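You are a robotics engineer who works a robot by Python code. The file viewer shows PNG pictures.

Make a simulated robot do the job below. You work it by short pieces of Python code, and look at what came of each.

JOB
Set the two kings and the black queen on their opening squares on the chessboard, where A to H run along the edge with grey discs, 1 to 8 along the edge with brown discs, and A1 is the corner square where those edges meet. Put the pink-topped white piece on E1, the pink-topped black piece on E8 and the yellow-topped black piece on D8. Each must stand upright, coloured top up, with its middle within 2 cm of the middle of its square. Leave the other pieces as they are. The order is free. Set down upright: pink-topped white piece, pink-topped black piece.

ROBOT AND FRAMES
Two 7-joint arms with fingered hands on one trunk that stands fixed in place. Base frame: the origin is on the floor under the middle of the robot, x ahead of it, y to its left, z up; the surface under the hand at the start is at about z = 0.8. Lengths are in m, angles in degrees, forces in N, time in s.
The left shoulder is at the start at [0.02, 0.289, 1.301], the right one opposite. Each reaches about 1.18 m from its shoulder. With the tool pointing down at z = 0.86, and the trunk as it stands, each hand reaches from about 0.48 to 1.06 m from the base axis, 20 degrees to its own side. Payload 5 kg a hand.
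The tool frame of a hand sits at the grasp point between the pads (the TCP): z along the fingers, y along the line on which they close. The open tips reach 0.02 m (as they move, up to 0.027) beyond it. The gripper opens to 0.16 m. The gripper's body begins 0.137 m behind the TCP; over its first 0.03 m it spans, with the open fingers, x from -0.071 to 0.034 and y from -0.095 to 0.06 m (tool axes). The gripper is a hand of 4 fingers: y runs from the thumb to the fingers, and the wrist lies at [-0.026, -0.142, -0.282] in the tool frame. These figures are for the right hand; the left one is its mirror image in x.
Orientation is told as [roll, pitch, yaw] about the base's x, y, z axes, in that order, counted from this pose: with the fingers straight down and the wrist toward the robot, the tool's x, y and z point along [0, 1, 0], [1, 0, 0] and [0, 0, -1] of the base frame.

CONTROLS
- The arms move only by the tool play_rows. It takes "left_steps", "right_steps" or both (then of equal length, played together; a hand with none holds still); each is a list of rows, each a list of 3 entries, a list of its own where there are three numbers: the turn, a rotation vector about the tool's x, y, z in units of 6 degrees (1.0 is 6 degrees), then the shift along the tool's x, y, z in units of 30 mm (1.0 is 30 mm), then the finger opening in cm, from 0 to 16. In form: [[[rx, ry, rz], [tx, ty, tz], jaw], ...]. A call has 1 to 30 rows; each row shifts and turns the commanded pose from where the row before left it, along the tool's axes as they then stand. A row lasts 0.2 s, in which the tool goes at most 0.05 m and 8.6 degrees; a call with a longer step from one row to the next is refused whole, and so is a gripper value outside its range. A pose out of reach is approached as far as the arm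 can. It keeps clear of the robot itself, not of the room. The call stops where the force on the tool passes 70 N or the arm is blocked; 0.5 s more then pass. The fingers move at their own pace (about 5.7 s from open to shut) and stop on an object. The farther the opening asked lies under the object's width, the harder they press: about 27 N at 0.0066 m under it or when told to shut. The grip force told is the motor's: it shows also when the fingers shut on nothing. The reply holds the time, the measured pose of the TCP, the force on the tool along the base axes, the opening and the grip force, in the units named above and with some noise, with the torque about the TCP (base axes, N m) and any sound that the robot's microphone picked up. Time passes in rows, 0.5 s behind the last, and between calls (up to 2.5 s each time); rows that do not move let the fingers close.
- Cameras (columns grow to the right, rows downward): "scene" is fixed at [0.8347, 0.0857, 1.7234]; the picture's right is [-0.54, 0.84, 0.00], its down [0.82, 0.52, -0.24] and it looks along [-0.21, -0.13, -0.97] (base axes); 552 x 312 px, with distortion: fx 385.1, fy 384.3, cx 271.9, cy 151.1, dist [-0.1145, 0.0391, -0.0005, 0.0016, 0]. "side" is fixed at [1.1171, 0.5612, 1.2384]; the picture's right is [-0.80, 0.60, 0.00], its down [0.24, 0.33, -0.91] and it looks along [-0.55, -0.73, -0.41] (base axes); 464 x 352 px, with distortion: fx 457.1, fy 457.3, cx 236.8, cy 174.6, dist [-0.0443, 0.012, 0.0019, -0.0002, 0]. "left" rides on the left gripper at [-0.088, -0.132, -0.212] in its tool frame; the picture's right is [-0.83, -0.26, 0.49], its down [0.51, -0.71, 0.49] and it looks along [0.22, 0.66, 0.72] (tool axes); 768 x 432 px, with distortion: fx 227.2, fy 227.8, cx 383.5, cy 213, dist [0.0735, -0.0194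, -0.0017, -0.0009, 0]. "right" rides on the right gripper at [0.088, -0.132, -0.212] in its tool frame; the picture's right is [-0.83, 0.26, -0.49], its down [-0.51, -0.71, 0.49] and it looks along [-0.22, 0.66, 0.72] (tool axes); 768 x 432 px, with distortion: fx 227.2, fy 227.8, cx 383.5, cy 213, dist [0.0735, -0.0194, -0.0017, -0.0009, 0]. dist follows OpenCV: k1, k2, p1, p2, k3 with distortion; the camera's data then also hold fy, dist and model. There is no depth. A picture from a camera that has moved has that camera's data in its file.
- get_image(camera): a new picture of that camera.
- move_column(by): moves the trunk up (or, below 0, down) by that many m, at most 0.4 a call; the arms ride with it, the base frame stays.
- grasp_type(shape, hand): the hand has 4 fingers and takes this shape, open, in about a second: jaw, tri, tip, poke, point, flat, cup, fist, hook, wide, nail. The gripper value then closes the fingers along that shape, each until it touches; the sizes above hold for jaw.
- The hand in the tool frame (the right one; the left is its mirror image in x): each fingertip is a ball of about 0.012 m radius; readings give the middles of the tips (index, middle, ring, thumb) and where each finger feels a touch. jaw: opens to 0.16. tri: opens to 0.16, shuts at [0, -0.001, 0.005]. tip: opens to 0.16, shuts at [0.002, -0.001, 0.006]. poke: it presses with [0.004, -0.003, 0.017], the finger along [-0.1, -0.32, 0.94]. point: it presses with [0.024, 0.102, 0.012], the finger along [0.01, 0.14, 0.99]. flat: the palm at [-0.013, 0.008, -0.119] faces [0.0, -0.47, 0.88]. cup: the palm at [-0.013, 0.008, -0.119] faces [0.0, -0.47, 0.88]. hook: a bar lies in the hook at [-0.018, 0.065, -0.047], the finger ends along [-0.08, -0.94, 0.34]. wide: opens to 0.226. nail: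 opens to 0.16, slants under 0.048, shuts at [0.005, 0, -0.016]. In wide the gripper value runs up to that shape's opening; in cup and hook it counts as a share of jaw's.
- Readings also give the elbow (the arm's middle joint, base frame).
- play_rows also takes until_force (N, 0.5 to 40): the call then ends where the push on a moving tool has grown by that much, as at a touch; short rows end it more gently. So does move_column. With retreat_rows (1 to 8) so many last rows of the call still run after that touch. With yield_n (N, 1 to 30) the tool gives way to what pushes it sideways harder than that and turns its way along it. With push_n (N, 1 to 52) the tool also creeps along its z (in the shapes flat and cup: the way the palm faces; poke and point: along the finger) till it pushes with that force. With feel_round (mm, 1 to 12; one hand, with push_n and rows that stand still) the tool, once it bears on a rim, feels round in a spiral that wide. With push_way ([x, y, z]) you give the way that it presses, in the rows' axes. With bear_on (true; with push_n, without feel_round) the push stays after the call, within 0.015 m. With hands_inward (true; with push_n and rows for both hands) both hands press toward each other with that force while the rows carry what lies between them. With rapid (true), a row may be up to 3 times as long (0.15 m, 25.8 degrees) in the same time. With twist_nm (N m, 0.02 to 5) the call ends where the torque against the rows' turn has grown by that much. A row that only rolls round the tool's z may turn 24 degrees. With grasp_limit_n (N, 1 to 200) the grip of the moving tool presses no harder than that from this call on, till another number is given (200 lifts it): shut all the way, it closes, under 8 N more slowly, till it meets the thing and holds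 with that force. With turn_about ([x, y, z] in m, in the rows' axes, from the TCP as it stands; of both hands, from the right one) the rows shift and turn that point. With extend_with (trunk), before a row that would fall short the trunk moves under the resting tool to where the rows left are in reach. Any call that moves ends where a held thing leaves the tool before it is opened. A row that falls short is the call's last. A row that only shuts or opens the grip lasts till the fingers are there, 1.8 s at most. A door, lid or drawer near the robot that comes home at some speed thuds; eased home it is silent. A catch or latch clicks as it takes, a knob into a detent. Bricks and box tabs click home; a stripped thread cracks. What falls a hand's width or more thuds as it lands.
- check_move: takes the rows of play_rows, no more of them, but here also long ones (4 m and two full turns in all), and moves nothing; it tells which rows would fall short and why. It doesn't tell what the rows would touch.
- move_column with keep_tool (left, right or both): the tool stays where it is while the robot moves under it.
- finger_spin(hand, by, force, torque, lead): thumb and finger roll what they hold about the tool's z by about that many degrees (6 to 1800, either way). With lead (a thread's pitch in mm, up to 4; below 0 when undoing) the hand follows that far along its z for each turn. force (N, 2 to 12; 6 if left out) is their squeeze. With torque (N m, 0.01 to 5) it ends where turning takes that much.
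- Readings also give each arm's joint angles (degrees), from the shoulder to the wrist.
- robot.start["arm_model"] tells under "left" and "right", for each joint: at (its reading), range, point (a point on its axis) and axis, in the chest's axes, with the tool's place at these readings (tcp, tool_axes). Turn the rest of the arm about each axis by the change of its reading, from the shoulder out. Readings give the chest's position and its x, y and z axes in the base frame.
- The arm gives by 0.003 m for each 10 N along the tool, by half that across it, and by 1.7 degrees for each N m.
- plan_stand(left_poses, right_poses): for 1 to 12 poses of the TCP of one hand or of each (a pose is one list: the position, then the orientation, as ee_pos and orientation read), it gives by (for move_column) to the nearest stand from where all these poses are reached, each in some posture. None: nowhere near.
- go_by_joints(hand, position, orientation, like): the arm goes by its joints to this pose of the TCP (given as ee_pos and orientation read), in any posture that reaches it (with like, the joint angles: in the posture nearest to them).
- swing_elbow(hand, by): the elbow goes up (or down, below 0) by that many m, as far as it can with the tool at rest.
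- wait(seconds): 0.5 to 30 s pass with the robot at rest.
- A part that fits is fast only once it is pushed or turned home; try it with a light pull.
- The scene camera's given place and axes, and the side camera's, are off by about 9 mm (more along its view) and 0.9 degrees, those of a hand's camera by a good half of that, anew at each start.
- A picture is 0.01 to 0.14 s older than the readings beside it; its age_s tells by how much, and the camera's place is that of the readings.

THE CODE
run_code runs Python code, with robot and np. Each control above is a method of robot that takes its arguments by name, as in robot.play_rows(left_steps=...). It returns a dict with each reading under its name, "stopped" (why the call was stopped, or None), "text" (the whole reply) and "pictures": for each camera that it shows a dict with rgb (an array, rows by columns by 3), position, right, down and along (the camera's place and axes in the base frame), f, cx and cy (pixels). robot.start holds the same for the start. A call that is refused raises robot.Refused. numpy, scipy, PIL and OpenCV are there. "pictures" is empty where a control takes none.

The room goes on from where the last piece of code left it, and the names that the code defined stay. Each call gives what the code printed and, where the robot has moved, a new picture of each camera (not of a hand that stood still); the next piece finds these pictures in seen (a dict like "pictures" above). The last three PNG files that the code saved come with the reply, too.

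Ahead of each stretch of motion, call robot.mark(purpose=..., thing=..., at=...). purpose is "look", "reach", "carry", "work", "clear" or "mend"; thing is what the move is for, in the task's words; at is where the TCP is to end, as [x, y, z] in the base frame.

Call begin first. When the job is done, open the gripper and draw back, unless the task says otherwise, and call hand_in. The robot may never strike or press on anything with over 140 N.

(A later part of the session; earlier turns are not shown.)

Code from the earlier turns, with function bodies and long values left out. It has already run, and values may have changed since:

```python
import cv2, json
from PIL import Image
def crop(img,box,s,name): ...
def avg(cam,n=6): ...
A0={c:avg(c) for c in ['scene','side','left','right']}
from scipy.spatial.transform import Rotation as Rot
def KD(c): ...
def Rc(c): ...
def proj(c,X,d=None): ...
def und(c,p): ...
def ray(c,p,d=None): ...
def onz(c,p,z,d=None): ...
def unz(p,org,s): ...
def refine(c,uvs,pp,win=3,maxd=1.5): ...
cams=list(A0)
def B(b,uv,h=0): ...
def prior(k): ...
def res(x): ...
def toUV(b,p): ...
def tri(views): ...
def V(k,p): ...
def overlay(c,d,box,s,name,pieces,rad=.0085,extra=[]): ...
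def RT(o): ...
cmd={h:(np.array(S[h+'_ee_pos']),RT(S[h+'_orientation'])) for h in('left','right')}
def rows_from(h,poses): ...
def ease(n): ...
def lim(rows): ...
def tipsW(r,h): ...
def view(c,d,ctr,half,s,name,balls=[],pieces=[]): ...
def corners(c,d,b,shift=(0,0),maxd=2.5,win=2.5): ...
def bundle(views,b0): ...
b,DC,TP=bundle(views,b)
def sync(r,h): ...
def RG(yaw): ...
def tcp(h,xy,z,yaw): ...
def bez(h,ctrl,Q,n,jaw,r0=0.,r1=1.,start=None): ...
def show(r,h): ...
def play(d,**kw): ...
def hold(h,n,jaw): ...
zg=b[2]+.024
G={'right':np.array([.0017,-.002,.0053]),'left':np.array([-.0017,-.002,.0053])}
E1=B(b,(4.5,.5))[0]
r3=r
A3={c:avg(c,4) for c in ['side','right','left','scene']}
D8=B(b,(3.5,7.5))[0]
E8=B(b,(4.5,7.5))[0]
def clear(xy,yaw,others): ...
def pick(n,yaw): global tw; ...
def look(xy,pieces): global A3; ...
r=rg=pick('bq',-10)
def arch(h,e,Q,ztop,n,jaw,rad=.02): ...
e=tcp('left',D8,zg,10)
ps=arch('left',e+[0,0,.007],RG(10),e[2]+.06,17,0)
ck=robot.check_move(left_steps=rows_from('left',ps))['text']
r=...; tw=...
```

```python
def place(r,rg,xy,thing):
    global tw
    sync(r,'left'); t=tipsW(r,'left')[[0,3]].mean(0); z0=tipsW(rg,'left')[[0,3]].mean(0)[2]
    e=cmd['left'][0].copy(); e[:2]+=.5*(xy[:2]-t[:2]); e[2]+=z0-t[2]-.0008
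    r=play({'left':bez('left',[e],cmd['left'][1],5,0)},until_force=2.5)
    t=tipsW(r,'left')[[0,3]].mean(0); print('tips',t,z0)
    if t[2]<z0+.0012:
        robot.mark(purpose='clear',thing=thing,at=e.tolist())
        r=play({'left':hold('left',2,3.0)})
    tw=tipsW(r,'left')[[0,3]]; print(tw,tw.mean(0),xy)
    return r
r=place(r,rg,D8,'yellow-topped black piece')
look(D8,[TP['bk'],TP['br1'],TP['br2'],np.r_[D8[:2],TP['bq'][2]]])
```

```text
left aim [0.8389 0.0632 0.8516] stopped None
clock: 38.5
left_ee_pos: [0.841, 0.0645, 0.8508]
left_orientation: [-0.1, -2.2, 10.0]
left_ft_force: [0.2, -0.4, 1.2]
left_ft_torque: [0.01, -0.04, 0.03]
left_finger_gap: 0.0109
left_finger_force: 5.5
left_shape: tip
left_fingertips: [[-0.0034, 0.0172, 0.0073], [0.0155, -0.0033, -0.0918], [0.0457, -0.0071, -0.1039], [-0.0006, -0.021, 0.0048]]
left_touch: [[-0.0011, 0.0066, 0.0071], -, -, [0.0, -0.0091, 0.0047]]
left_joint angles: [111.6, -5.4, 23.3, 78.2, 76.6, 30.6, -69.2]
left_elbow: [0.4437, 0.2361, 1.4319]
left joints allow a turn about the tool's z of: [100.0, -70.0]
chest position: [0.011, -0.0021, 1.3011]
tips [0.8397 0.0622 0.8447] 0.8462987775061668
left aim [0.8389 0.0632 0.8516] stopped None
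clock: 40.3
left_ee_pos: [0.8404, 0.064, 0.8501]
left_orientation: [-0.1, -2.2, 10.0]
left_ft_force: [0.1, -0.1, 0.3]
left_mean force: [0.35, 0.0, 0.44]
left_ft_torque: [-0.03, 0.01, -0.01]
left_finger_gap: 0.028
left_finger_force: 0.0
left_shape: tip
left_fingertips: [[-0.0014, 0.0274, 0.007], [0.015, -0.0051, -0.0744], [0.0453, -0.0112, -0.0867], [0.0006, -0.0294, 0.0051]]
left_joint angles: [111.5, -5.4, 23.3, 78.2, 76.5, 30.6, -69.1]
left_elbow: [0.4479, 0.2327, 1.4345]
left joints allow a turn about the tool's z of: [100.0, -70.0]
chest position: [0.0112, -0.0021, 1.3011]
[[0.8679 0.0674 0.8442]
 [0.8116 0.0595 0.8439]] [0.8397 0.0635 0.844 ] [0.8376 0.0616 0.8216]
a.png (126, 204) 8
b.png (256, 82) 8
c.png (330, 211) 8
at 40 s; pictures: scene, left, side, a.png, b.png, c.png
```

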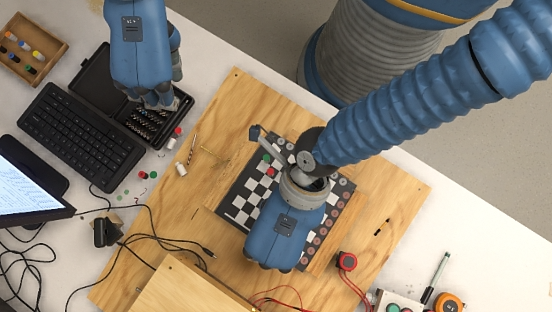

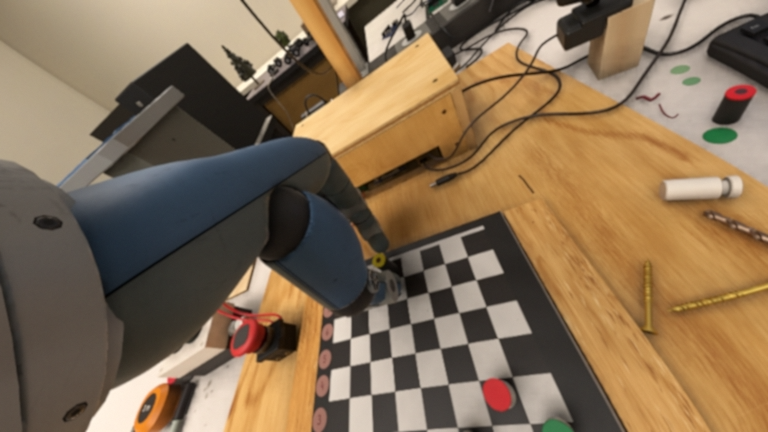

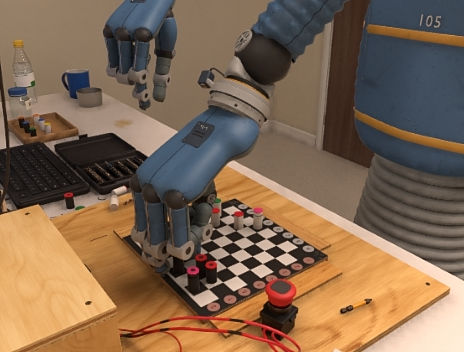

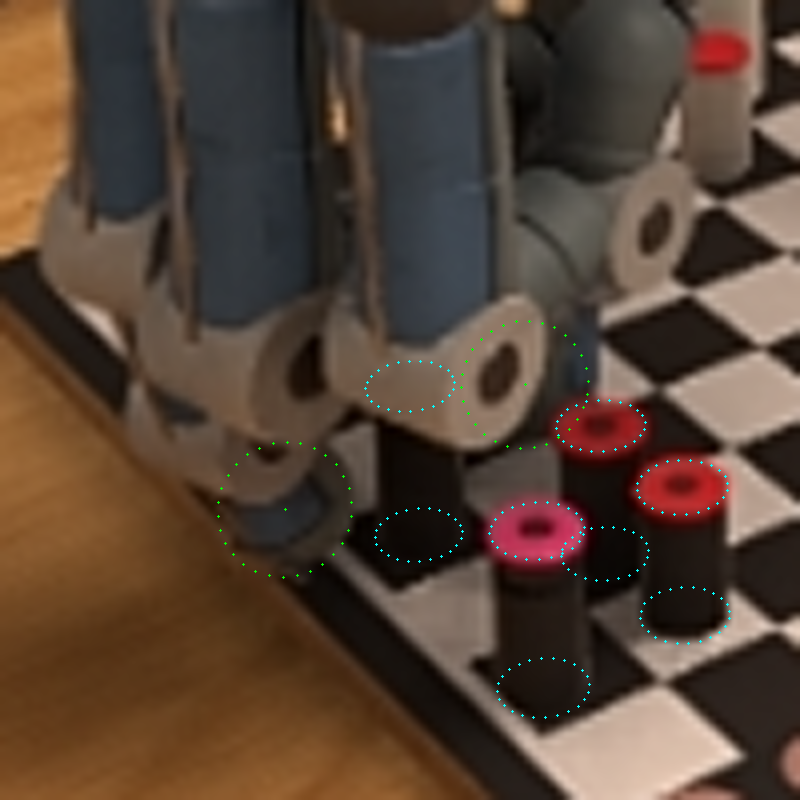

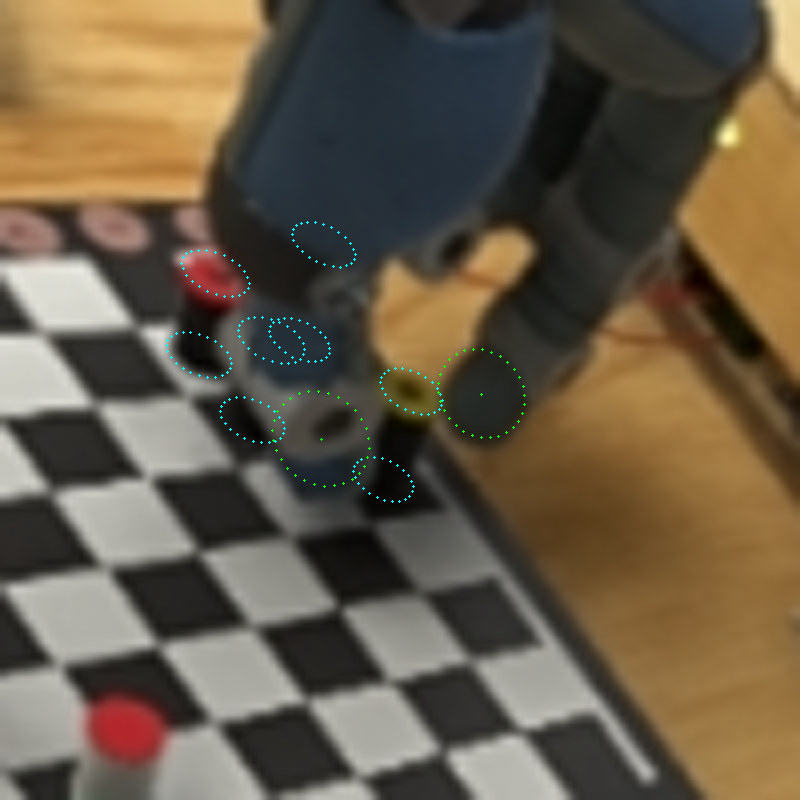

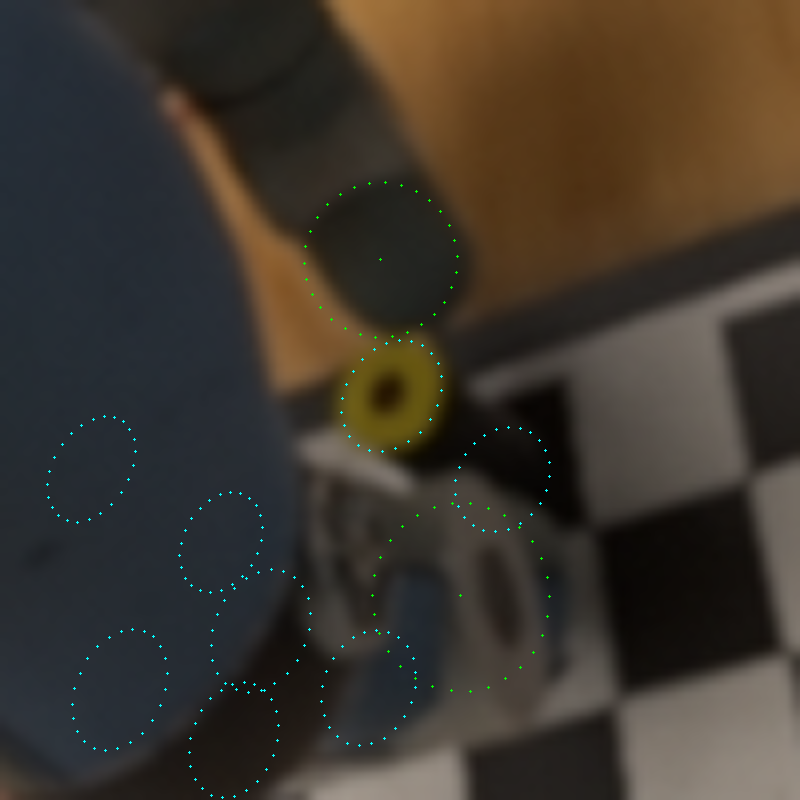

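```python
sync(r,'left')
robot.mark(purpose='reach',thing='pink-topped black piece',at=tcp('left',TP['bk'],zg,-55).tolist())
ps=arch('left',tcp('left',TP['bk'],.882,-55),RG(-55),.905,18,3.0,rad=.018)
ck=robot.check_move(left_steps=rows_from('left',ps))['text']; print(lim(rows_from('left',ps)),ck)
if ck.startswith('every row'):
    r=play({'left':ps}); tw=tipsW(r,'left')[[0,3]]; print(tw,tw.mean(0),TP['bk'])
    look(TP['bk'],[TP['bk'],TP['br1'],TP['br2'],np.r_[D8[:2],TP['bq'][2]]])
```

```text
(np.float64(5.348025790511847), np.float64(0.012797924073445047)) every row is in reach
left fingertips at the last pose, as now bent (base frame): [[0.858, 0.089, 0.882], [0.851, 0.128, 0.961], [0.872, 0.151, 0.974], [0.827, 0.136, 0.881]]
left aim [0.8453 0.1132 0.8874] stopped None
clock: 44.9
left_ee_pos: [0.8433, 0.1117, 0.8882]
left_orientation: [-0.1, -2.5, -54.9]
left_ft_force: [0.2, 0.2, 0.7]
left_ft_torque: [0.01, -0.03, 0.0]
left_finger_gap: 0.028
left_finger_force: 0.0
left_shape: tip
left_fingertips: [[-0.0014, 0.0274, 0.007], [0.0151, -0.0054, -0.074], [0.0453, -0.0112, -0.0867], [0.0006, -0.0294, 0.0051]]
left_joint angles: [111.8, -0.3, 4.2, 66.4, 57.0, -33.0, -99.9]
left_elbow: [0.4472, 0.2836, 1.4343]
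left joints allow a turn about the tool's z of: [30.0, -140.0]
chest position: [0.0114, -0.0019, 1.3009]
[[0.8581 0.0882 0.8824]
 [0.827  0.1359 0.8818]] [0.8425 0.1121 0.8821] [0.8429 0.1137 0.856 ]
a.png (142, 223) 8
b.png (246, 65) 8
c.png (345, 222) 8
at 45 s; pictures: scene, left, side, a.png, b.png, c.png
```

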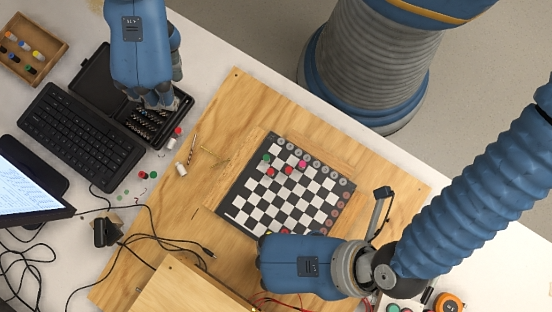

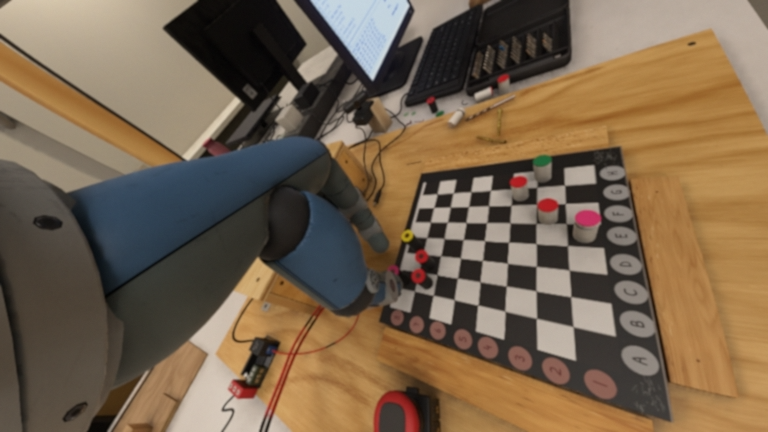

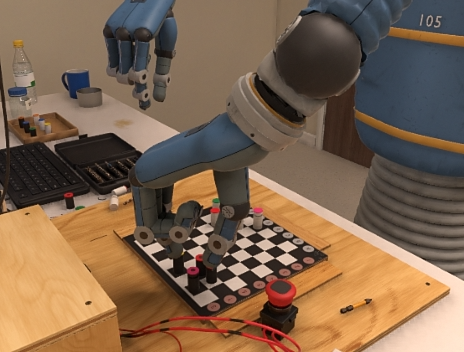

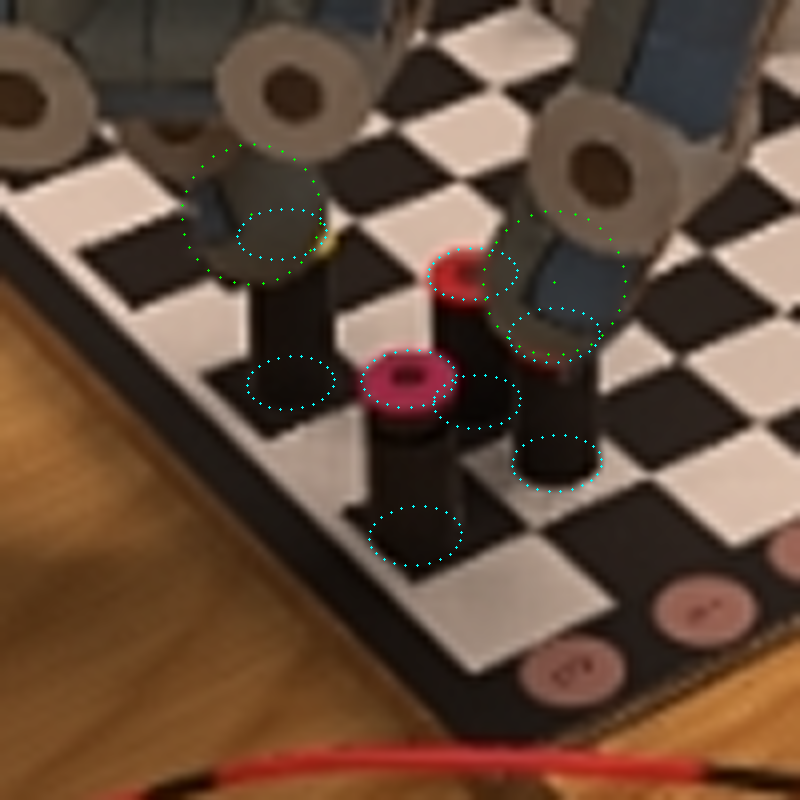

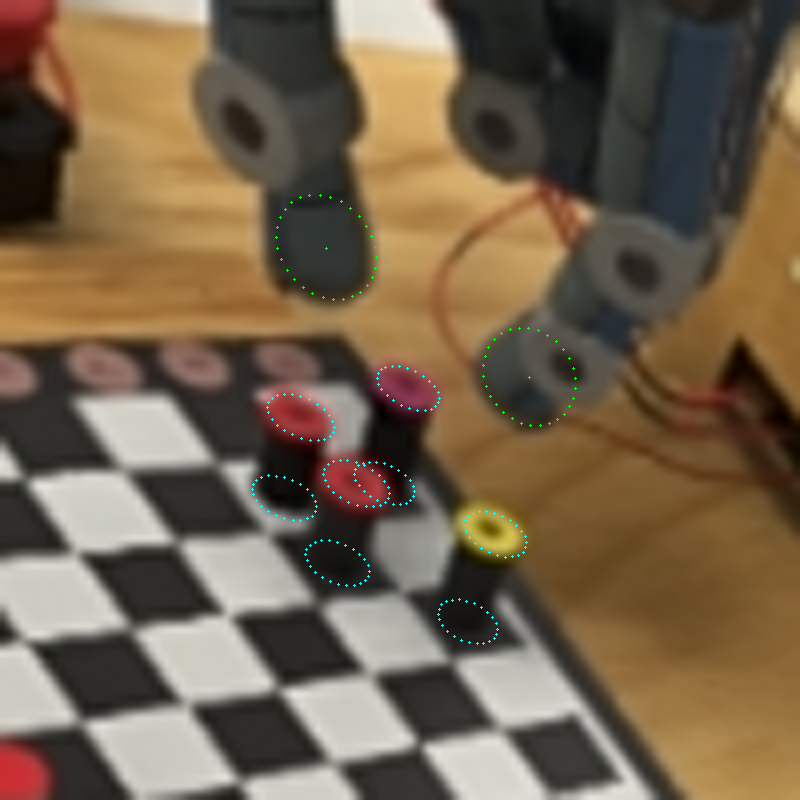

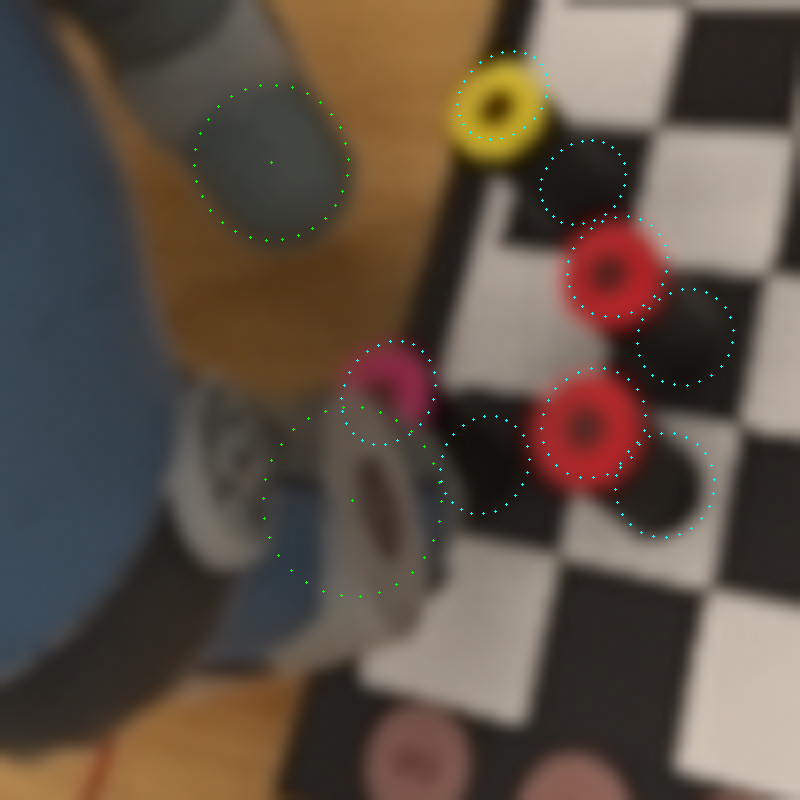

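```python
sync(r,'left')
r=rg=pick('bk',-55)
look(TP['bk'],[TP['bk'],TP['br1'],TP['br2'],np.r_[D8[:2],TP['bq'][2]]])
```

```text
left aim [0.8453 0.1132 0.851 ] stopped None
clock: 46.6
left_ee_pos: [0.8463, 0.1147, 0.8509]
left_orientation: [0.3, -2.4, -55.0]
left_ft_force: [-0.4, -0.2, -0.3]
left_ft_torque: [0.0, 0.05, 0.02]
left_finger_gap: 0.028
left_finger_force: 0.1
left_shape: tip
left_fingertips: [[-0.0014, 0.0274, 0.007], [0.0151, -0.0054, -0.074], [0.0453, -0.0112, -0.0867], [0.0006, -0.0294, 0.0051]]
left_joint angles: [107.7, -0.4, 4.1, 63.5, 58.3, -32.4, -101.8]
left_elbow: [0.4565, 0.2835, 1.4016]
left joints allow a turn about the tool's z of: [30.0, -140.0]
chest position: [0.0119, -0.0016, 1.3004]
[0.8439 0.1152 0.8455] [0.8429 0.1137 0.856 ] 0.0018210625738301915
left aim [0.8453 0.1132 0.851 ] stopped None
clock: 48.4
left_ee_pos: [0.846, 0.1147, 0.8511]
left_orientation: [0.4, -2.4, -55.0]
left_ft_force: [0.5, 0.5, 0.0]
left_mean force: [0.07, -0.05, 0.14]
left_ft_torque: [0.02, 0.0, 0.02]
left_finger_gap: 0.0119
left_finger_force: 6.3
left_shape: tip
left_fingertips: [[-0.0031, 0.0148, 0.0072], [0.0155, -0.0065, -0.0884], [0.0451, -0.0097, -0.1], [0.0001, -0.0218, 0.0042]]
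left_touch: [[-0.0012, 0.0067, 0.0062], -, -, [0.0003, -0.0105, 0.0052]]
left_joint angles: [107.8, -0.4, 4.2, 63.7, 58.4, -32.2, -102.0]
left_elbow: [0.4553, 0.2836, 1.4044]
left joints allow a turn about the tool's z of: [30.0, -140.0]
chest position: [0.0119, -0.0016, 1.3004]
[[0.8522 0.1006 0.8445]
 [0.8337 0.1325 0.846 ]] [0.8429 0.1165 0.8452]
a.png (142, 223) 8
b.png (246, 65) 8
c.png (332, 211) 8
at 48 s; pictures: scene, left, side, a.png, b.png, c.png
```

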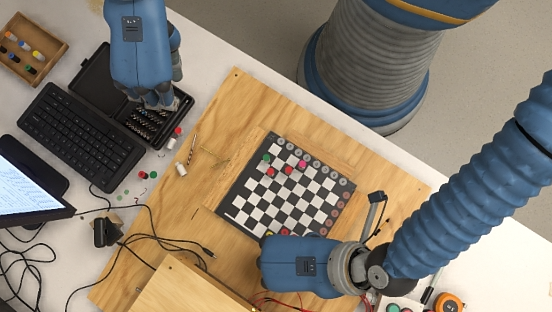

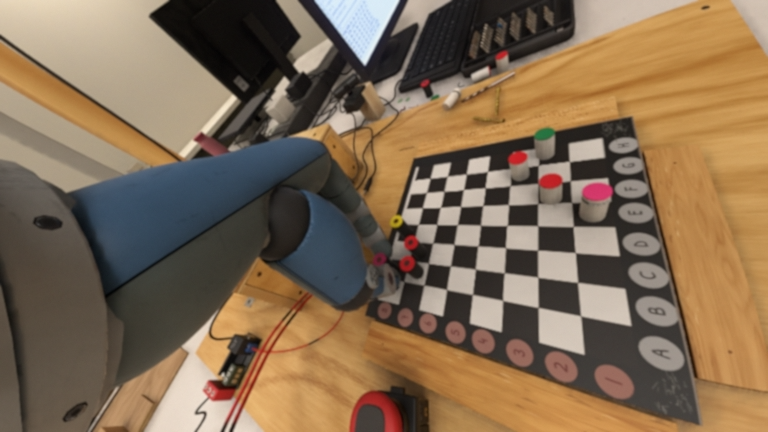

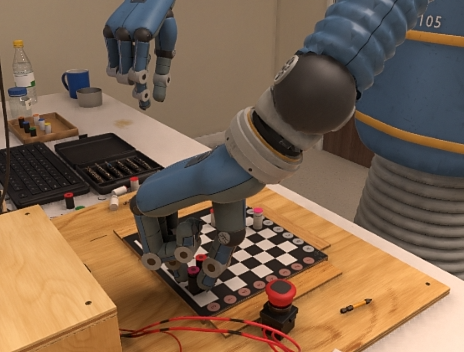

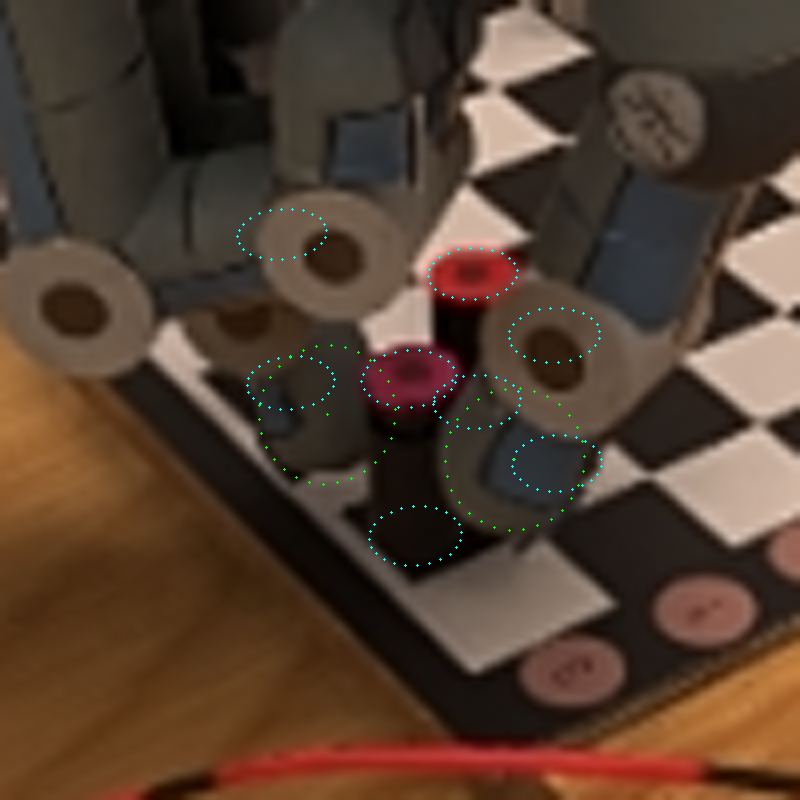

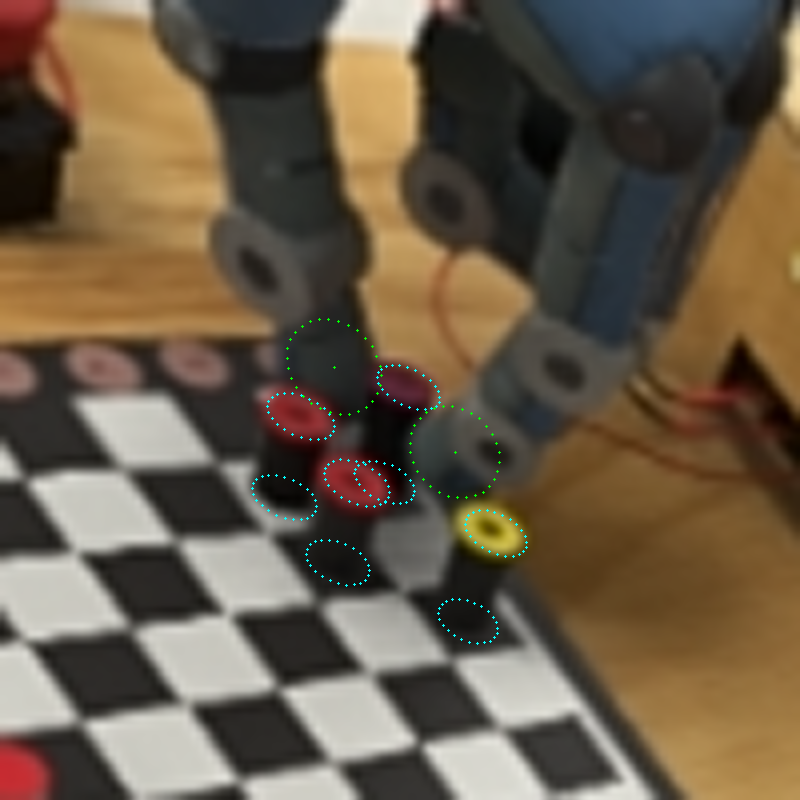

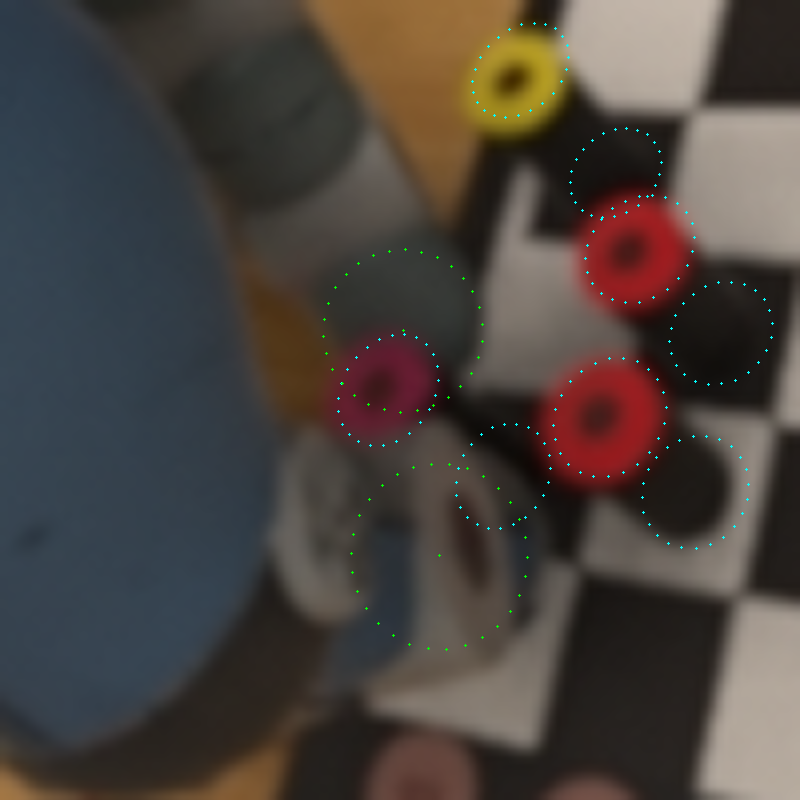

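```python
sync(r,'left')
e=tcp('left',E8,zg,-5)
robot.mark(purpose='carry',thing='pink-topped black piece',at=e.tolist())
ps=arch('left',e+[0,0,.007],RG(-5),e[2]+.062,19,0)
ck=robot.check_move(left_steps=rows_from('left',ps))['text']; print(lim(rows_from('left',ps)),ck)
if ck.startswith('every row'):
    r=play({'left':ps}); tw=tipsW(r,'left')[[0,3]]; print(tw,tw.mean(0),E8)
    look(E8,[np.r_[D8[:2],TP['bq'][2]],TP['br1'],TP['br2'],np.r_[E8[:2],TP['bk'][2]+.007]])
```

```text
(np.float64(4.971466406187631), np.float64(0.013645867902584707)) every row is in reach
left fingertips at the last pose, as now bent (base frame): [[0.855, 0.033, 0.851], [0.831, 0.054, 0.945], [0.829, 0.084, 0.957], [0.818, 0.039, 0.852]]
left aim [0.8394 0.0378 0.858 ] stopped None
clock: 52.9
left_ee_pos: [0.8394, 0.0369, 0.8587]
left_orientation: [-0.1, -2.4, -4.9]
left_ft_force: [-0.9, 0.5, 0.1]
left_ft_torque: [-0.04, -0.08, 0.03]
left_finger_gap: 0.0109
left_finger_force: 5.7
left_shape: tip
left_fingertips: [[-0.0027, 0.016, 0.0075], [0.0149, -0.004, -0.0916], [0.0445, -0.0075, -0.104], [-0.0014, -0.0217, 0.0056]]
left_touch: [[-0.0025, 0.0058, 0.0066], -, -, [-0.002, -0.0103, 0.0047]]
left_joint angles: [113.8, -8.5, 17.3, 78.5, 71.4, 16.4, -71.2]
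left_elbow: [0.4374, 0.2122, 1.4489]
left joints allow a turn about the tool's z of: [80.0, -80.0]
chest position: [0.0114, -0.0025, 1.3015]
[[0.8554 0.0328 0.8519]
 [0.8179 0.0373 0.8522]] [0.8367 0.0351 0.852 ] [0.8375 0.0362 0.8216]
a.png (118, 197) 8
b.png (263, 91) 8
c.png (333, 214) 8
at 53 s; pictures: scene, left, side, a.png, b.png, c.png
```

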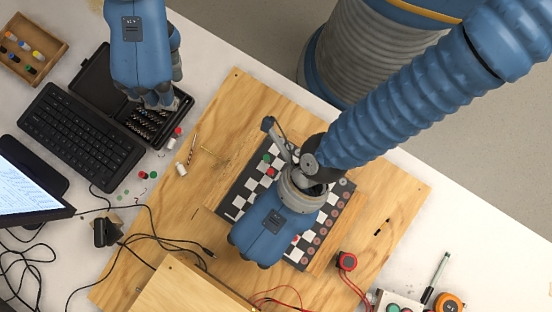

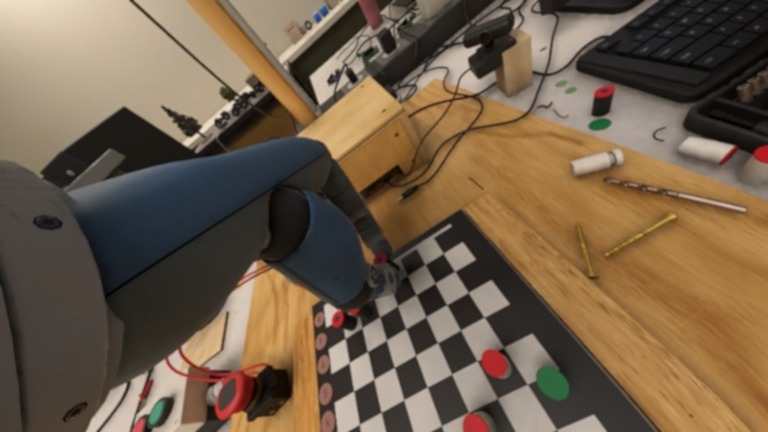

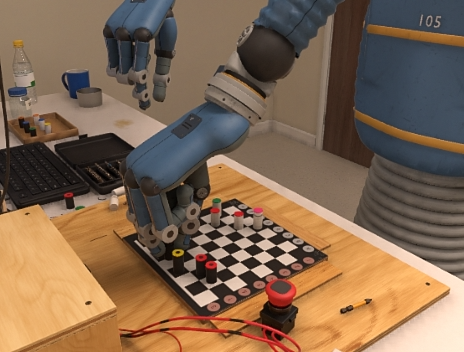

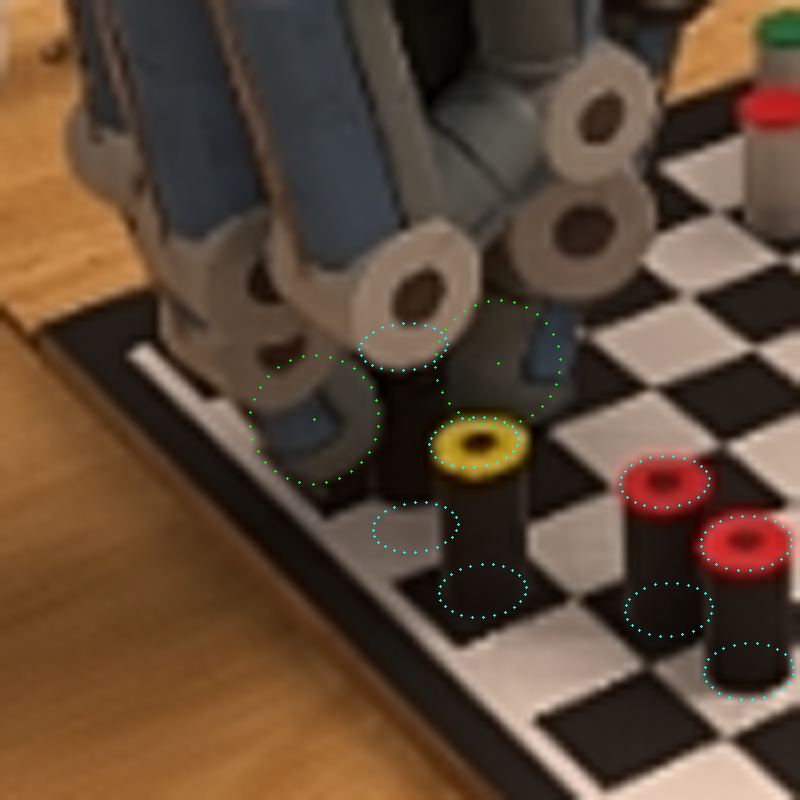

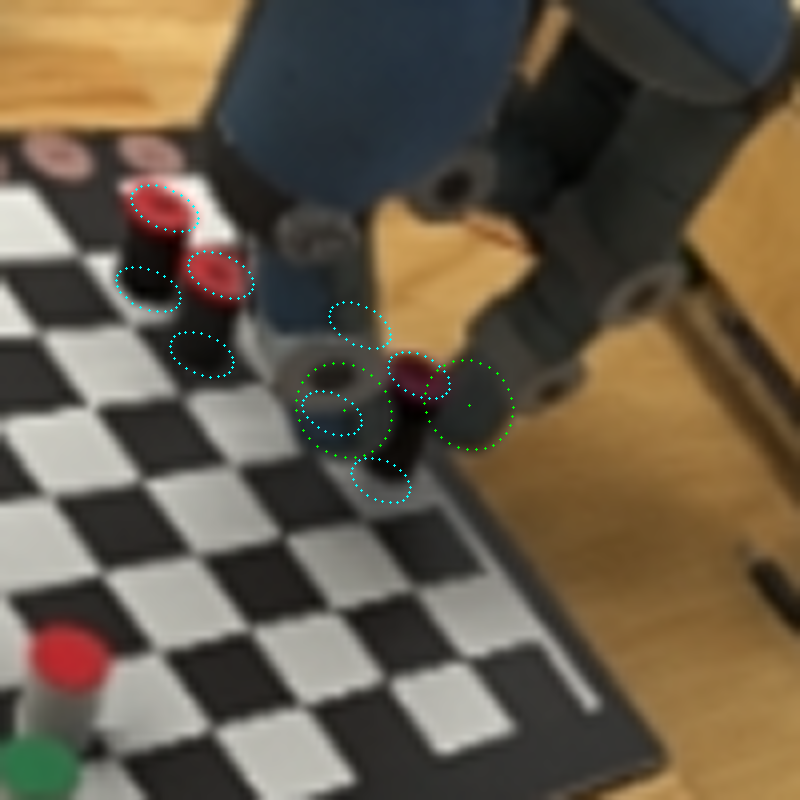

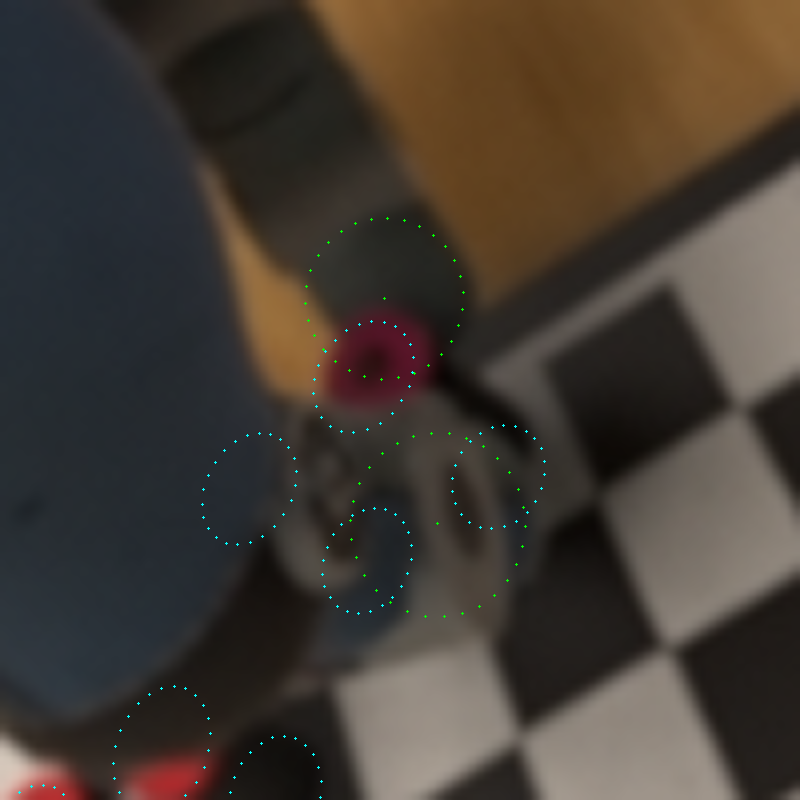

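```python
r=place(r,rg,E8,'pink-topped black piece')
look(E8,[np.r_[D8[:2],TP['bq'][2]],TP['br1'],TP['br2'],np.r_[E8[:2],TP['bk'][2]]])
```

```text
left aim [0.8398 0.0375 0.8511] stopped None
clock: 55.0
left_ee_pos: [0.8397, 0.0379, 0.8498]
left_orientation: [-0.3, -2.4, -5.0]
left_ft_force: [0.5, -0.3, 0.1]
left_ft_torque: [-0.01, -0.03, 0.02]
left_finger_gap: 0.0109
left_finger_force: 5.8
left_shape: tip
left_fingertips: [[-0.0027, 0.016, 0.0075], [0.0149, -0.004, -0.0916], [0.0445, -0.0075, -0.104], [-0.0014, -0.0217, 0.0056]]
left_touch: [[-0.0022, 0.006, 0.007], -, -, [-0.0015, -0.0104, 0.0049]]
left_joint angles: [112.9, -8.0, 17.6, 78.2, 69.3, 16.9, -69.7]
left_elbow: [0.4373, 0.2158, 1.4427]
left joints allow a turn about the tool's z of: [80.0, -80.0]
chest position: [0.0114, -0.0025, 1.3015]
tips [0.837  0.036  0.8431] 0.8452481111587005
left aim [0.8398 0.0375 0.8511] stopped None
clock: 56.6
left_ee_pos: [0.8397, 0.0381, 0.8497]
left_orientation: [-0.3, -2.3, -5.0]
left_ft_force: [-0.1, -0.1, 0.5]
left_mean force: [0.14, 0.18, -0.01]
left_ft_torque: [-0.01, 0.01, 0.0]
left_finger_gap: 0.0308
left_finger_force: 0.1
left_shape: tip
left_fingertips: [[-0.0021, 0.0283, 0.0056], [0.016, -0.0059, -0.0744], [0.0441, -0.0117, -0.0879], [-0.0008, -0.0289, 0.0046]]
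left_joint angles: [112.9, -8.0, 17.6, 78.2, 69.4, 16.8, -69.9]
left_elbow: [0.4373, 0.2158, 1.4427]
left joints allow a turn about the tool's z of: [80.0, -80.0]
chest position: [0.0114, -0.0025, 1.3015]
[[0.8679 0.0335 0.8453]
 [0.811  0.0398 0.8439]] [0.8395 0.0366 0.8446] [0.8375 0.0362 0.8216]
a.png (118, 197) 8
b.png (263, 91) 8
c.png (330, 211) 8
at 57 s; pictures: scene, left, side, a.png, b.png, c.png
```

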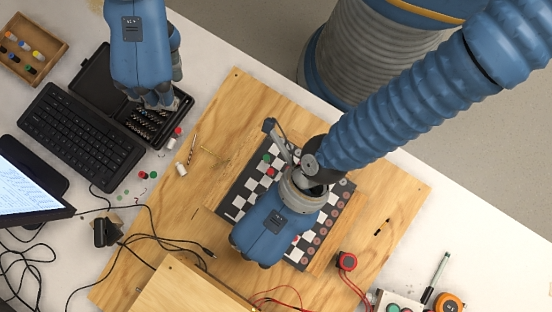

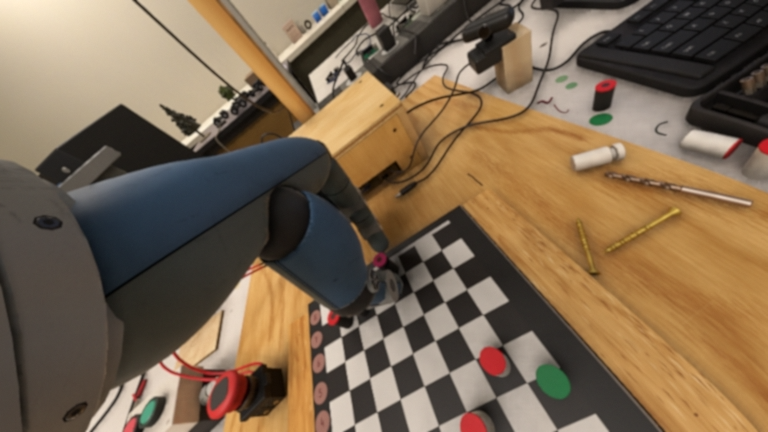

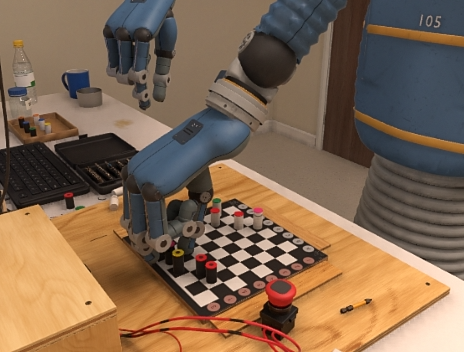

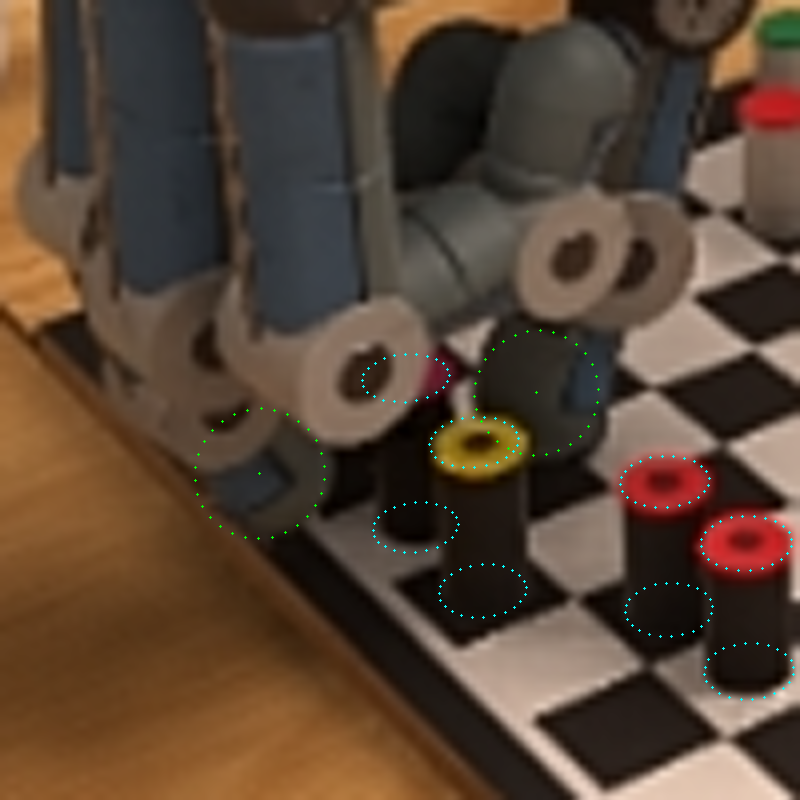

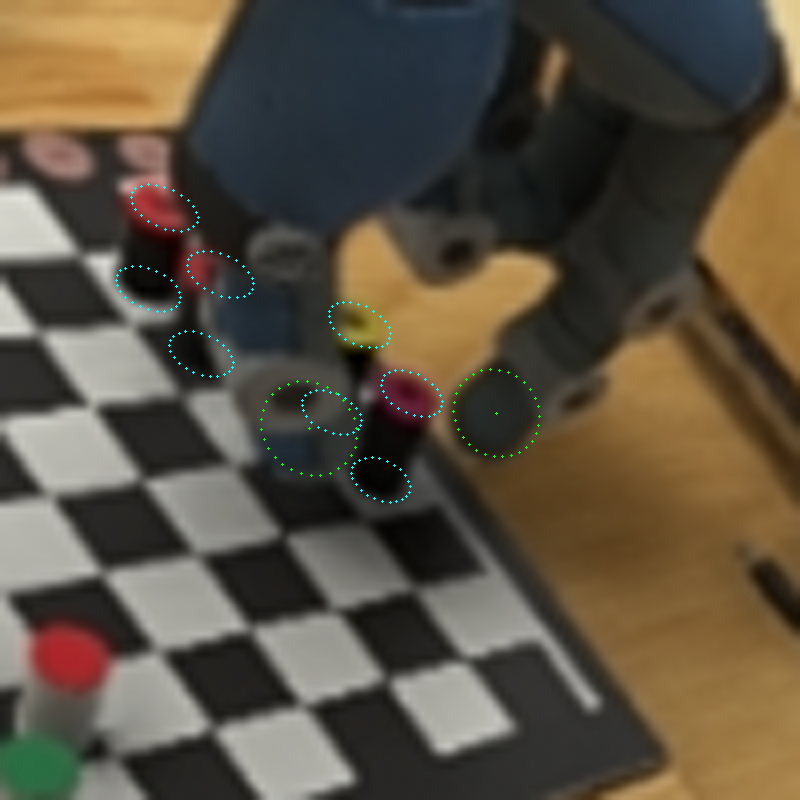

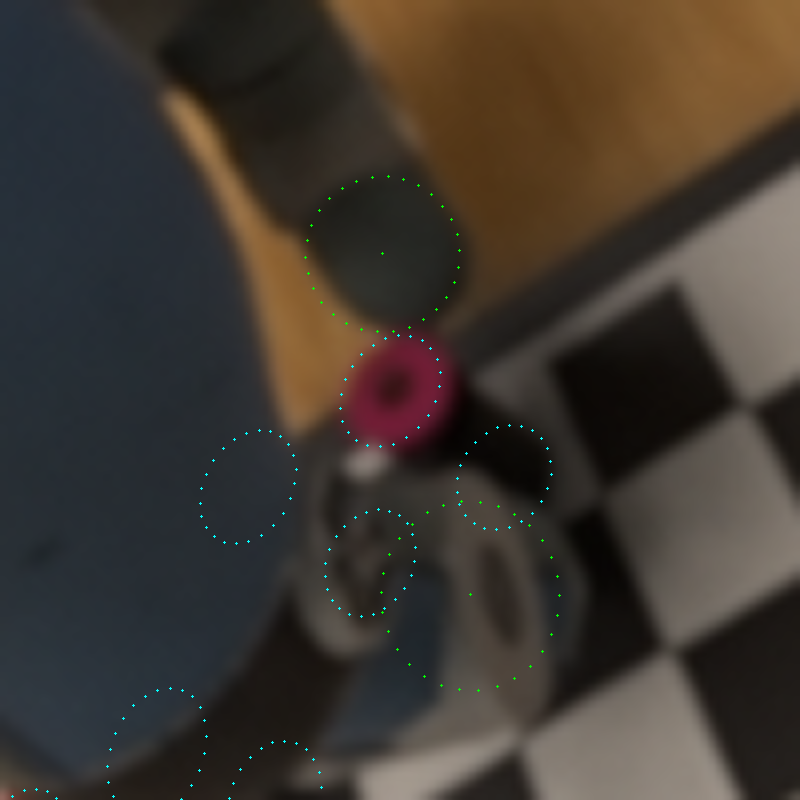

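```python
sync(r,'left'); p=cmd['left'][0]; park=np.array([.74,.26,1.02])
robot.mark(purpose='clear',thing='pink-topped black piece',at=park.tolist())
ps=bez('left',[p+[0,0,.06],p+[0,0,.10],p+[0,0,.13],p+[0,0,.16],park],RT([0,0,0]),15,3.0,.25,1)
ps=[(q,Q,3.0 if q[2]<.91 else 8.0) for q,Q,j in ps]
ck=robot.check_move(left_steps=rows_from('left',ps))['text']; print(lim(rows_from('left',ps)),ck)
if ck.startswith('every row'): r=play({'left':ps})
AF={c:avg(c,4) for c in cams}
goal=dict(TP); goal.update(wk=np.r_[E1[:2],TP['wk'][2]],bk=np.r_[E8[:2],TP['bk'][2]],bq=np.r_[D8[:2],TP['bq'][2]])
overlay(AF['scene'],DC['scene'],(200,120,370,280),6,'a.png',goal.values())
overlay(AF['side'],DC['side'],(110,180,340,330),5,'b.png',goal.values())
Image.fromarray(cv2.resize(np.vstack([A0['scene']['rgb'],AF['scene']['rgb']]),None,fx=2,fy=2,interpolation=cv2.INTER_CUBIC)).save('c.png')
```

```text
(np.float64(0.7345041653450024), np.float64(0.03625663111306376)) every row is in reach
left fingertips at the last pose, as now bent (base frame): [[0.768, 0.258, 1.014], [0.735, 0.276, 1.095], [0.729, 0.305, 1.107], [0.711, 0.26, 1.015]]
left aim [0.74 0.26 1.02] stopped None
clock: 60.1
left_ee_pos: [0.7402, 0.2602, 1.0215]
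left_orientation: [-0.1, 0.0, -0.2]
left_ft_force: [0.2, 0.0, 0.3]
left_ft_torque: [0.0, -0.01, -0.01]
left_finger_gap: 0.0741
left_finger_force: 0.1
left_shape: tip
left_fingertips: [[0.0003, 0.0518, 0.006], [0.0158, -0.006, -0.0737], [0.0441, -0.0117, -0.0879], [-0.0001, -0.0541, 0.0049]]
left_joint angles: [140.4, 12.2, 10.3, 107.2, 71.8, 13.3, -80.9]
left_elbow: [0.3274, 0.379, 1.6169]
left joints allow a turn about the tool's z of: [160.0, -170.0]
chest position: [0.0111, -0.0012, 1.2988]
at 60 s; pictures: scene, left, side, a.png, b.png, c.png
```

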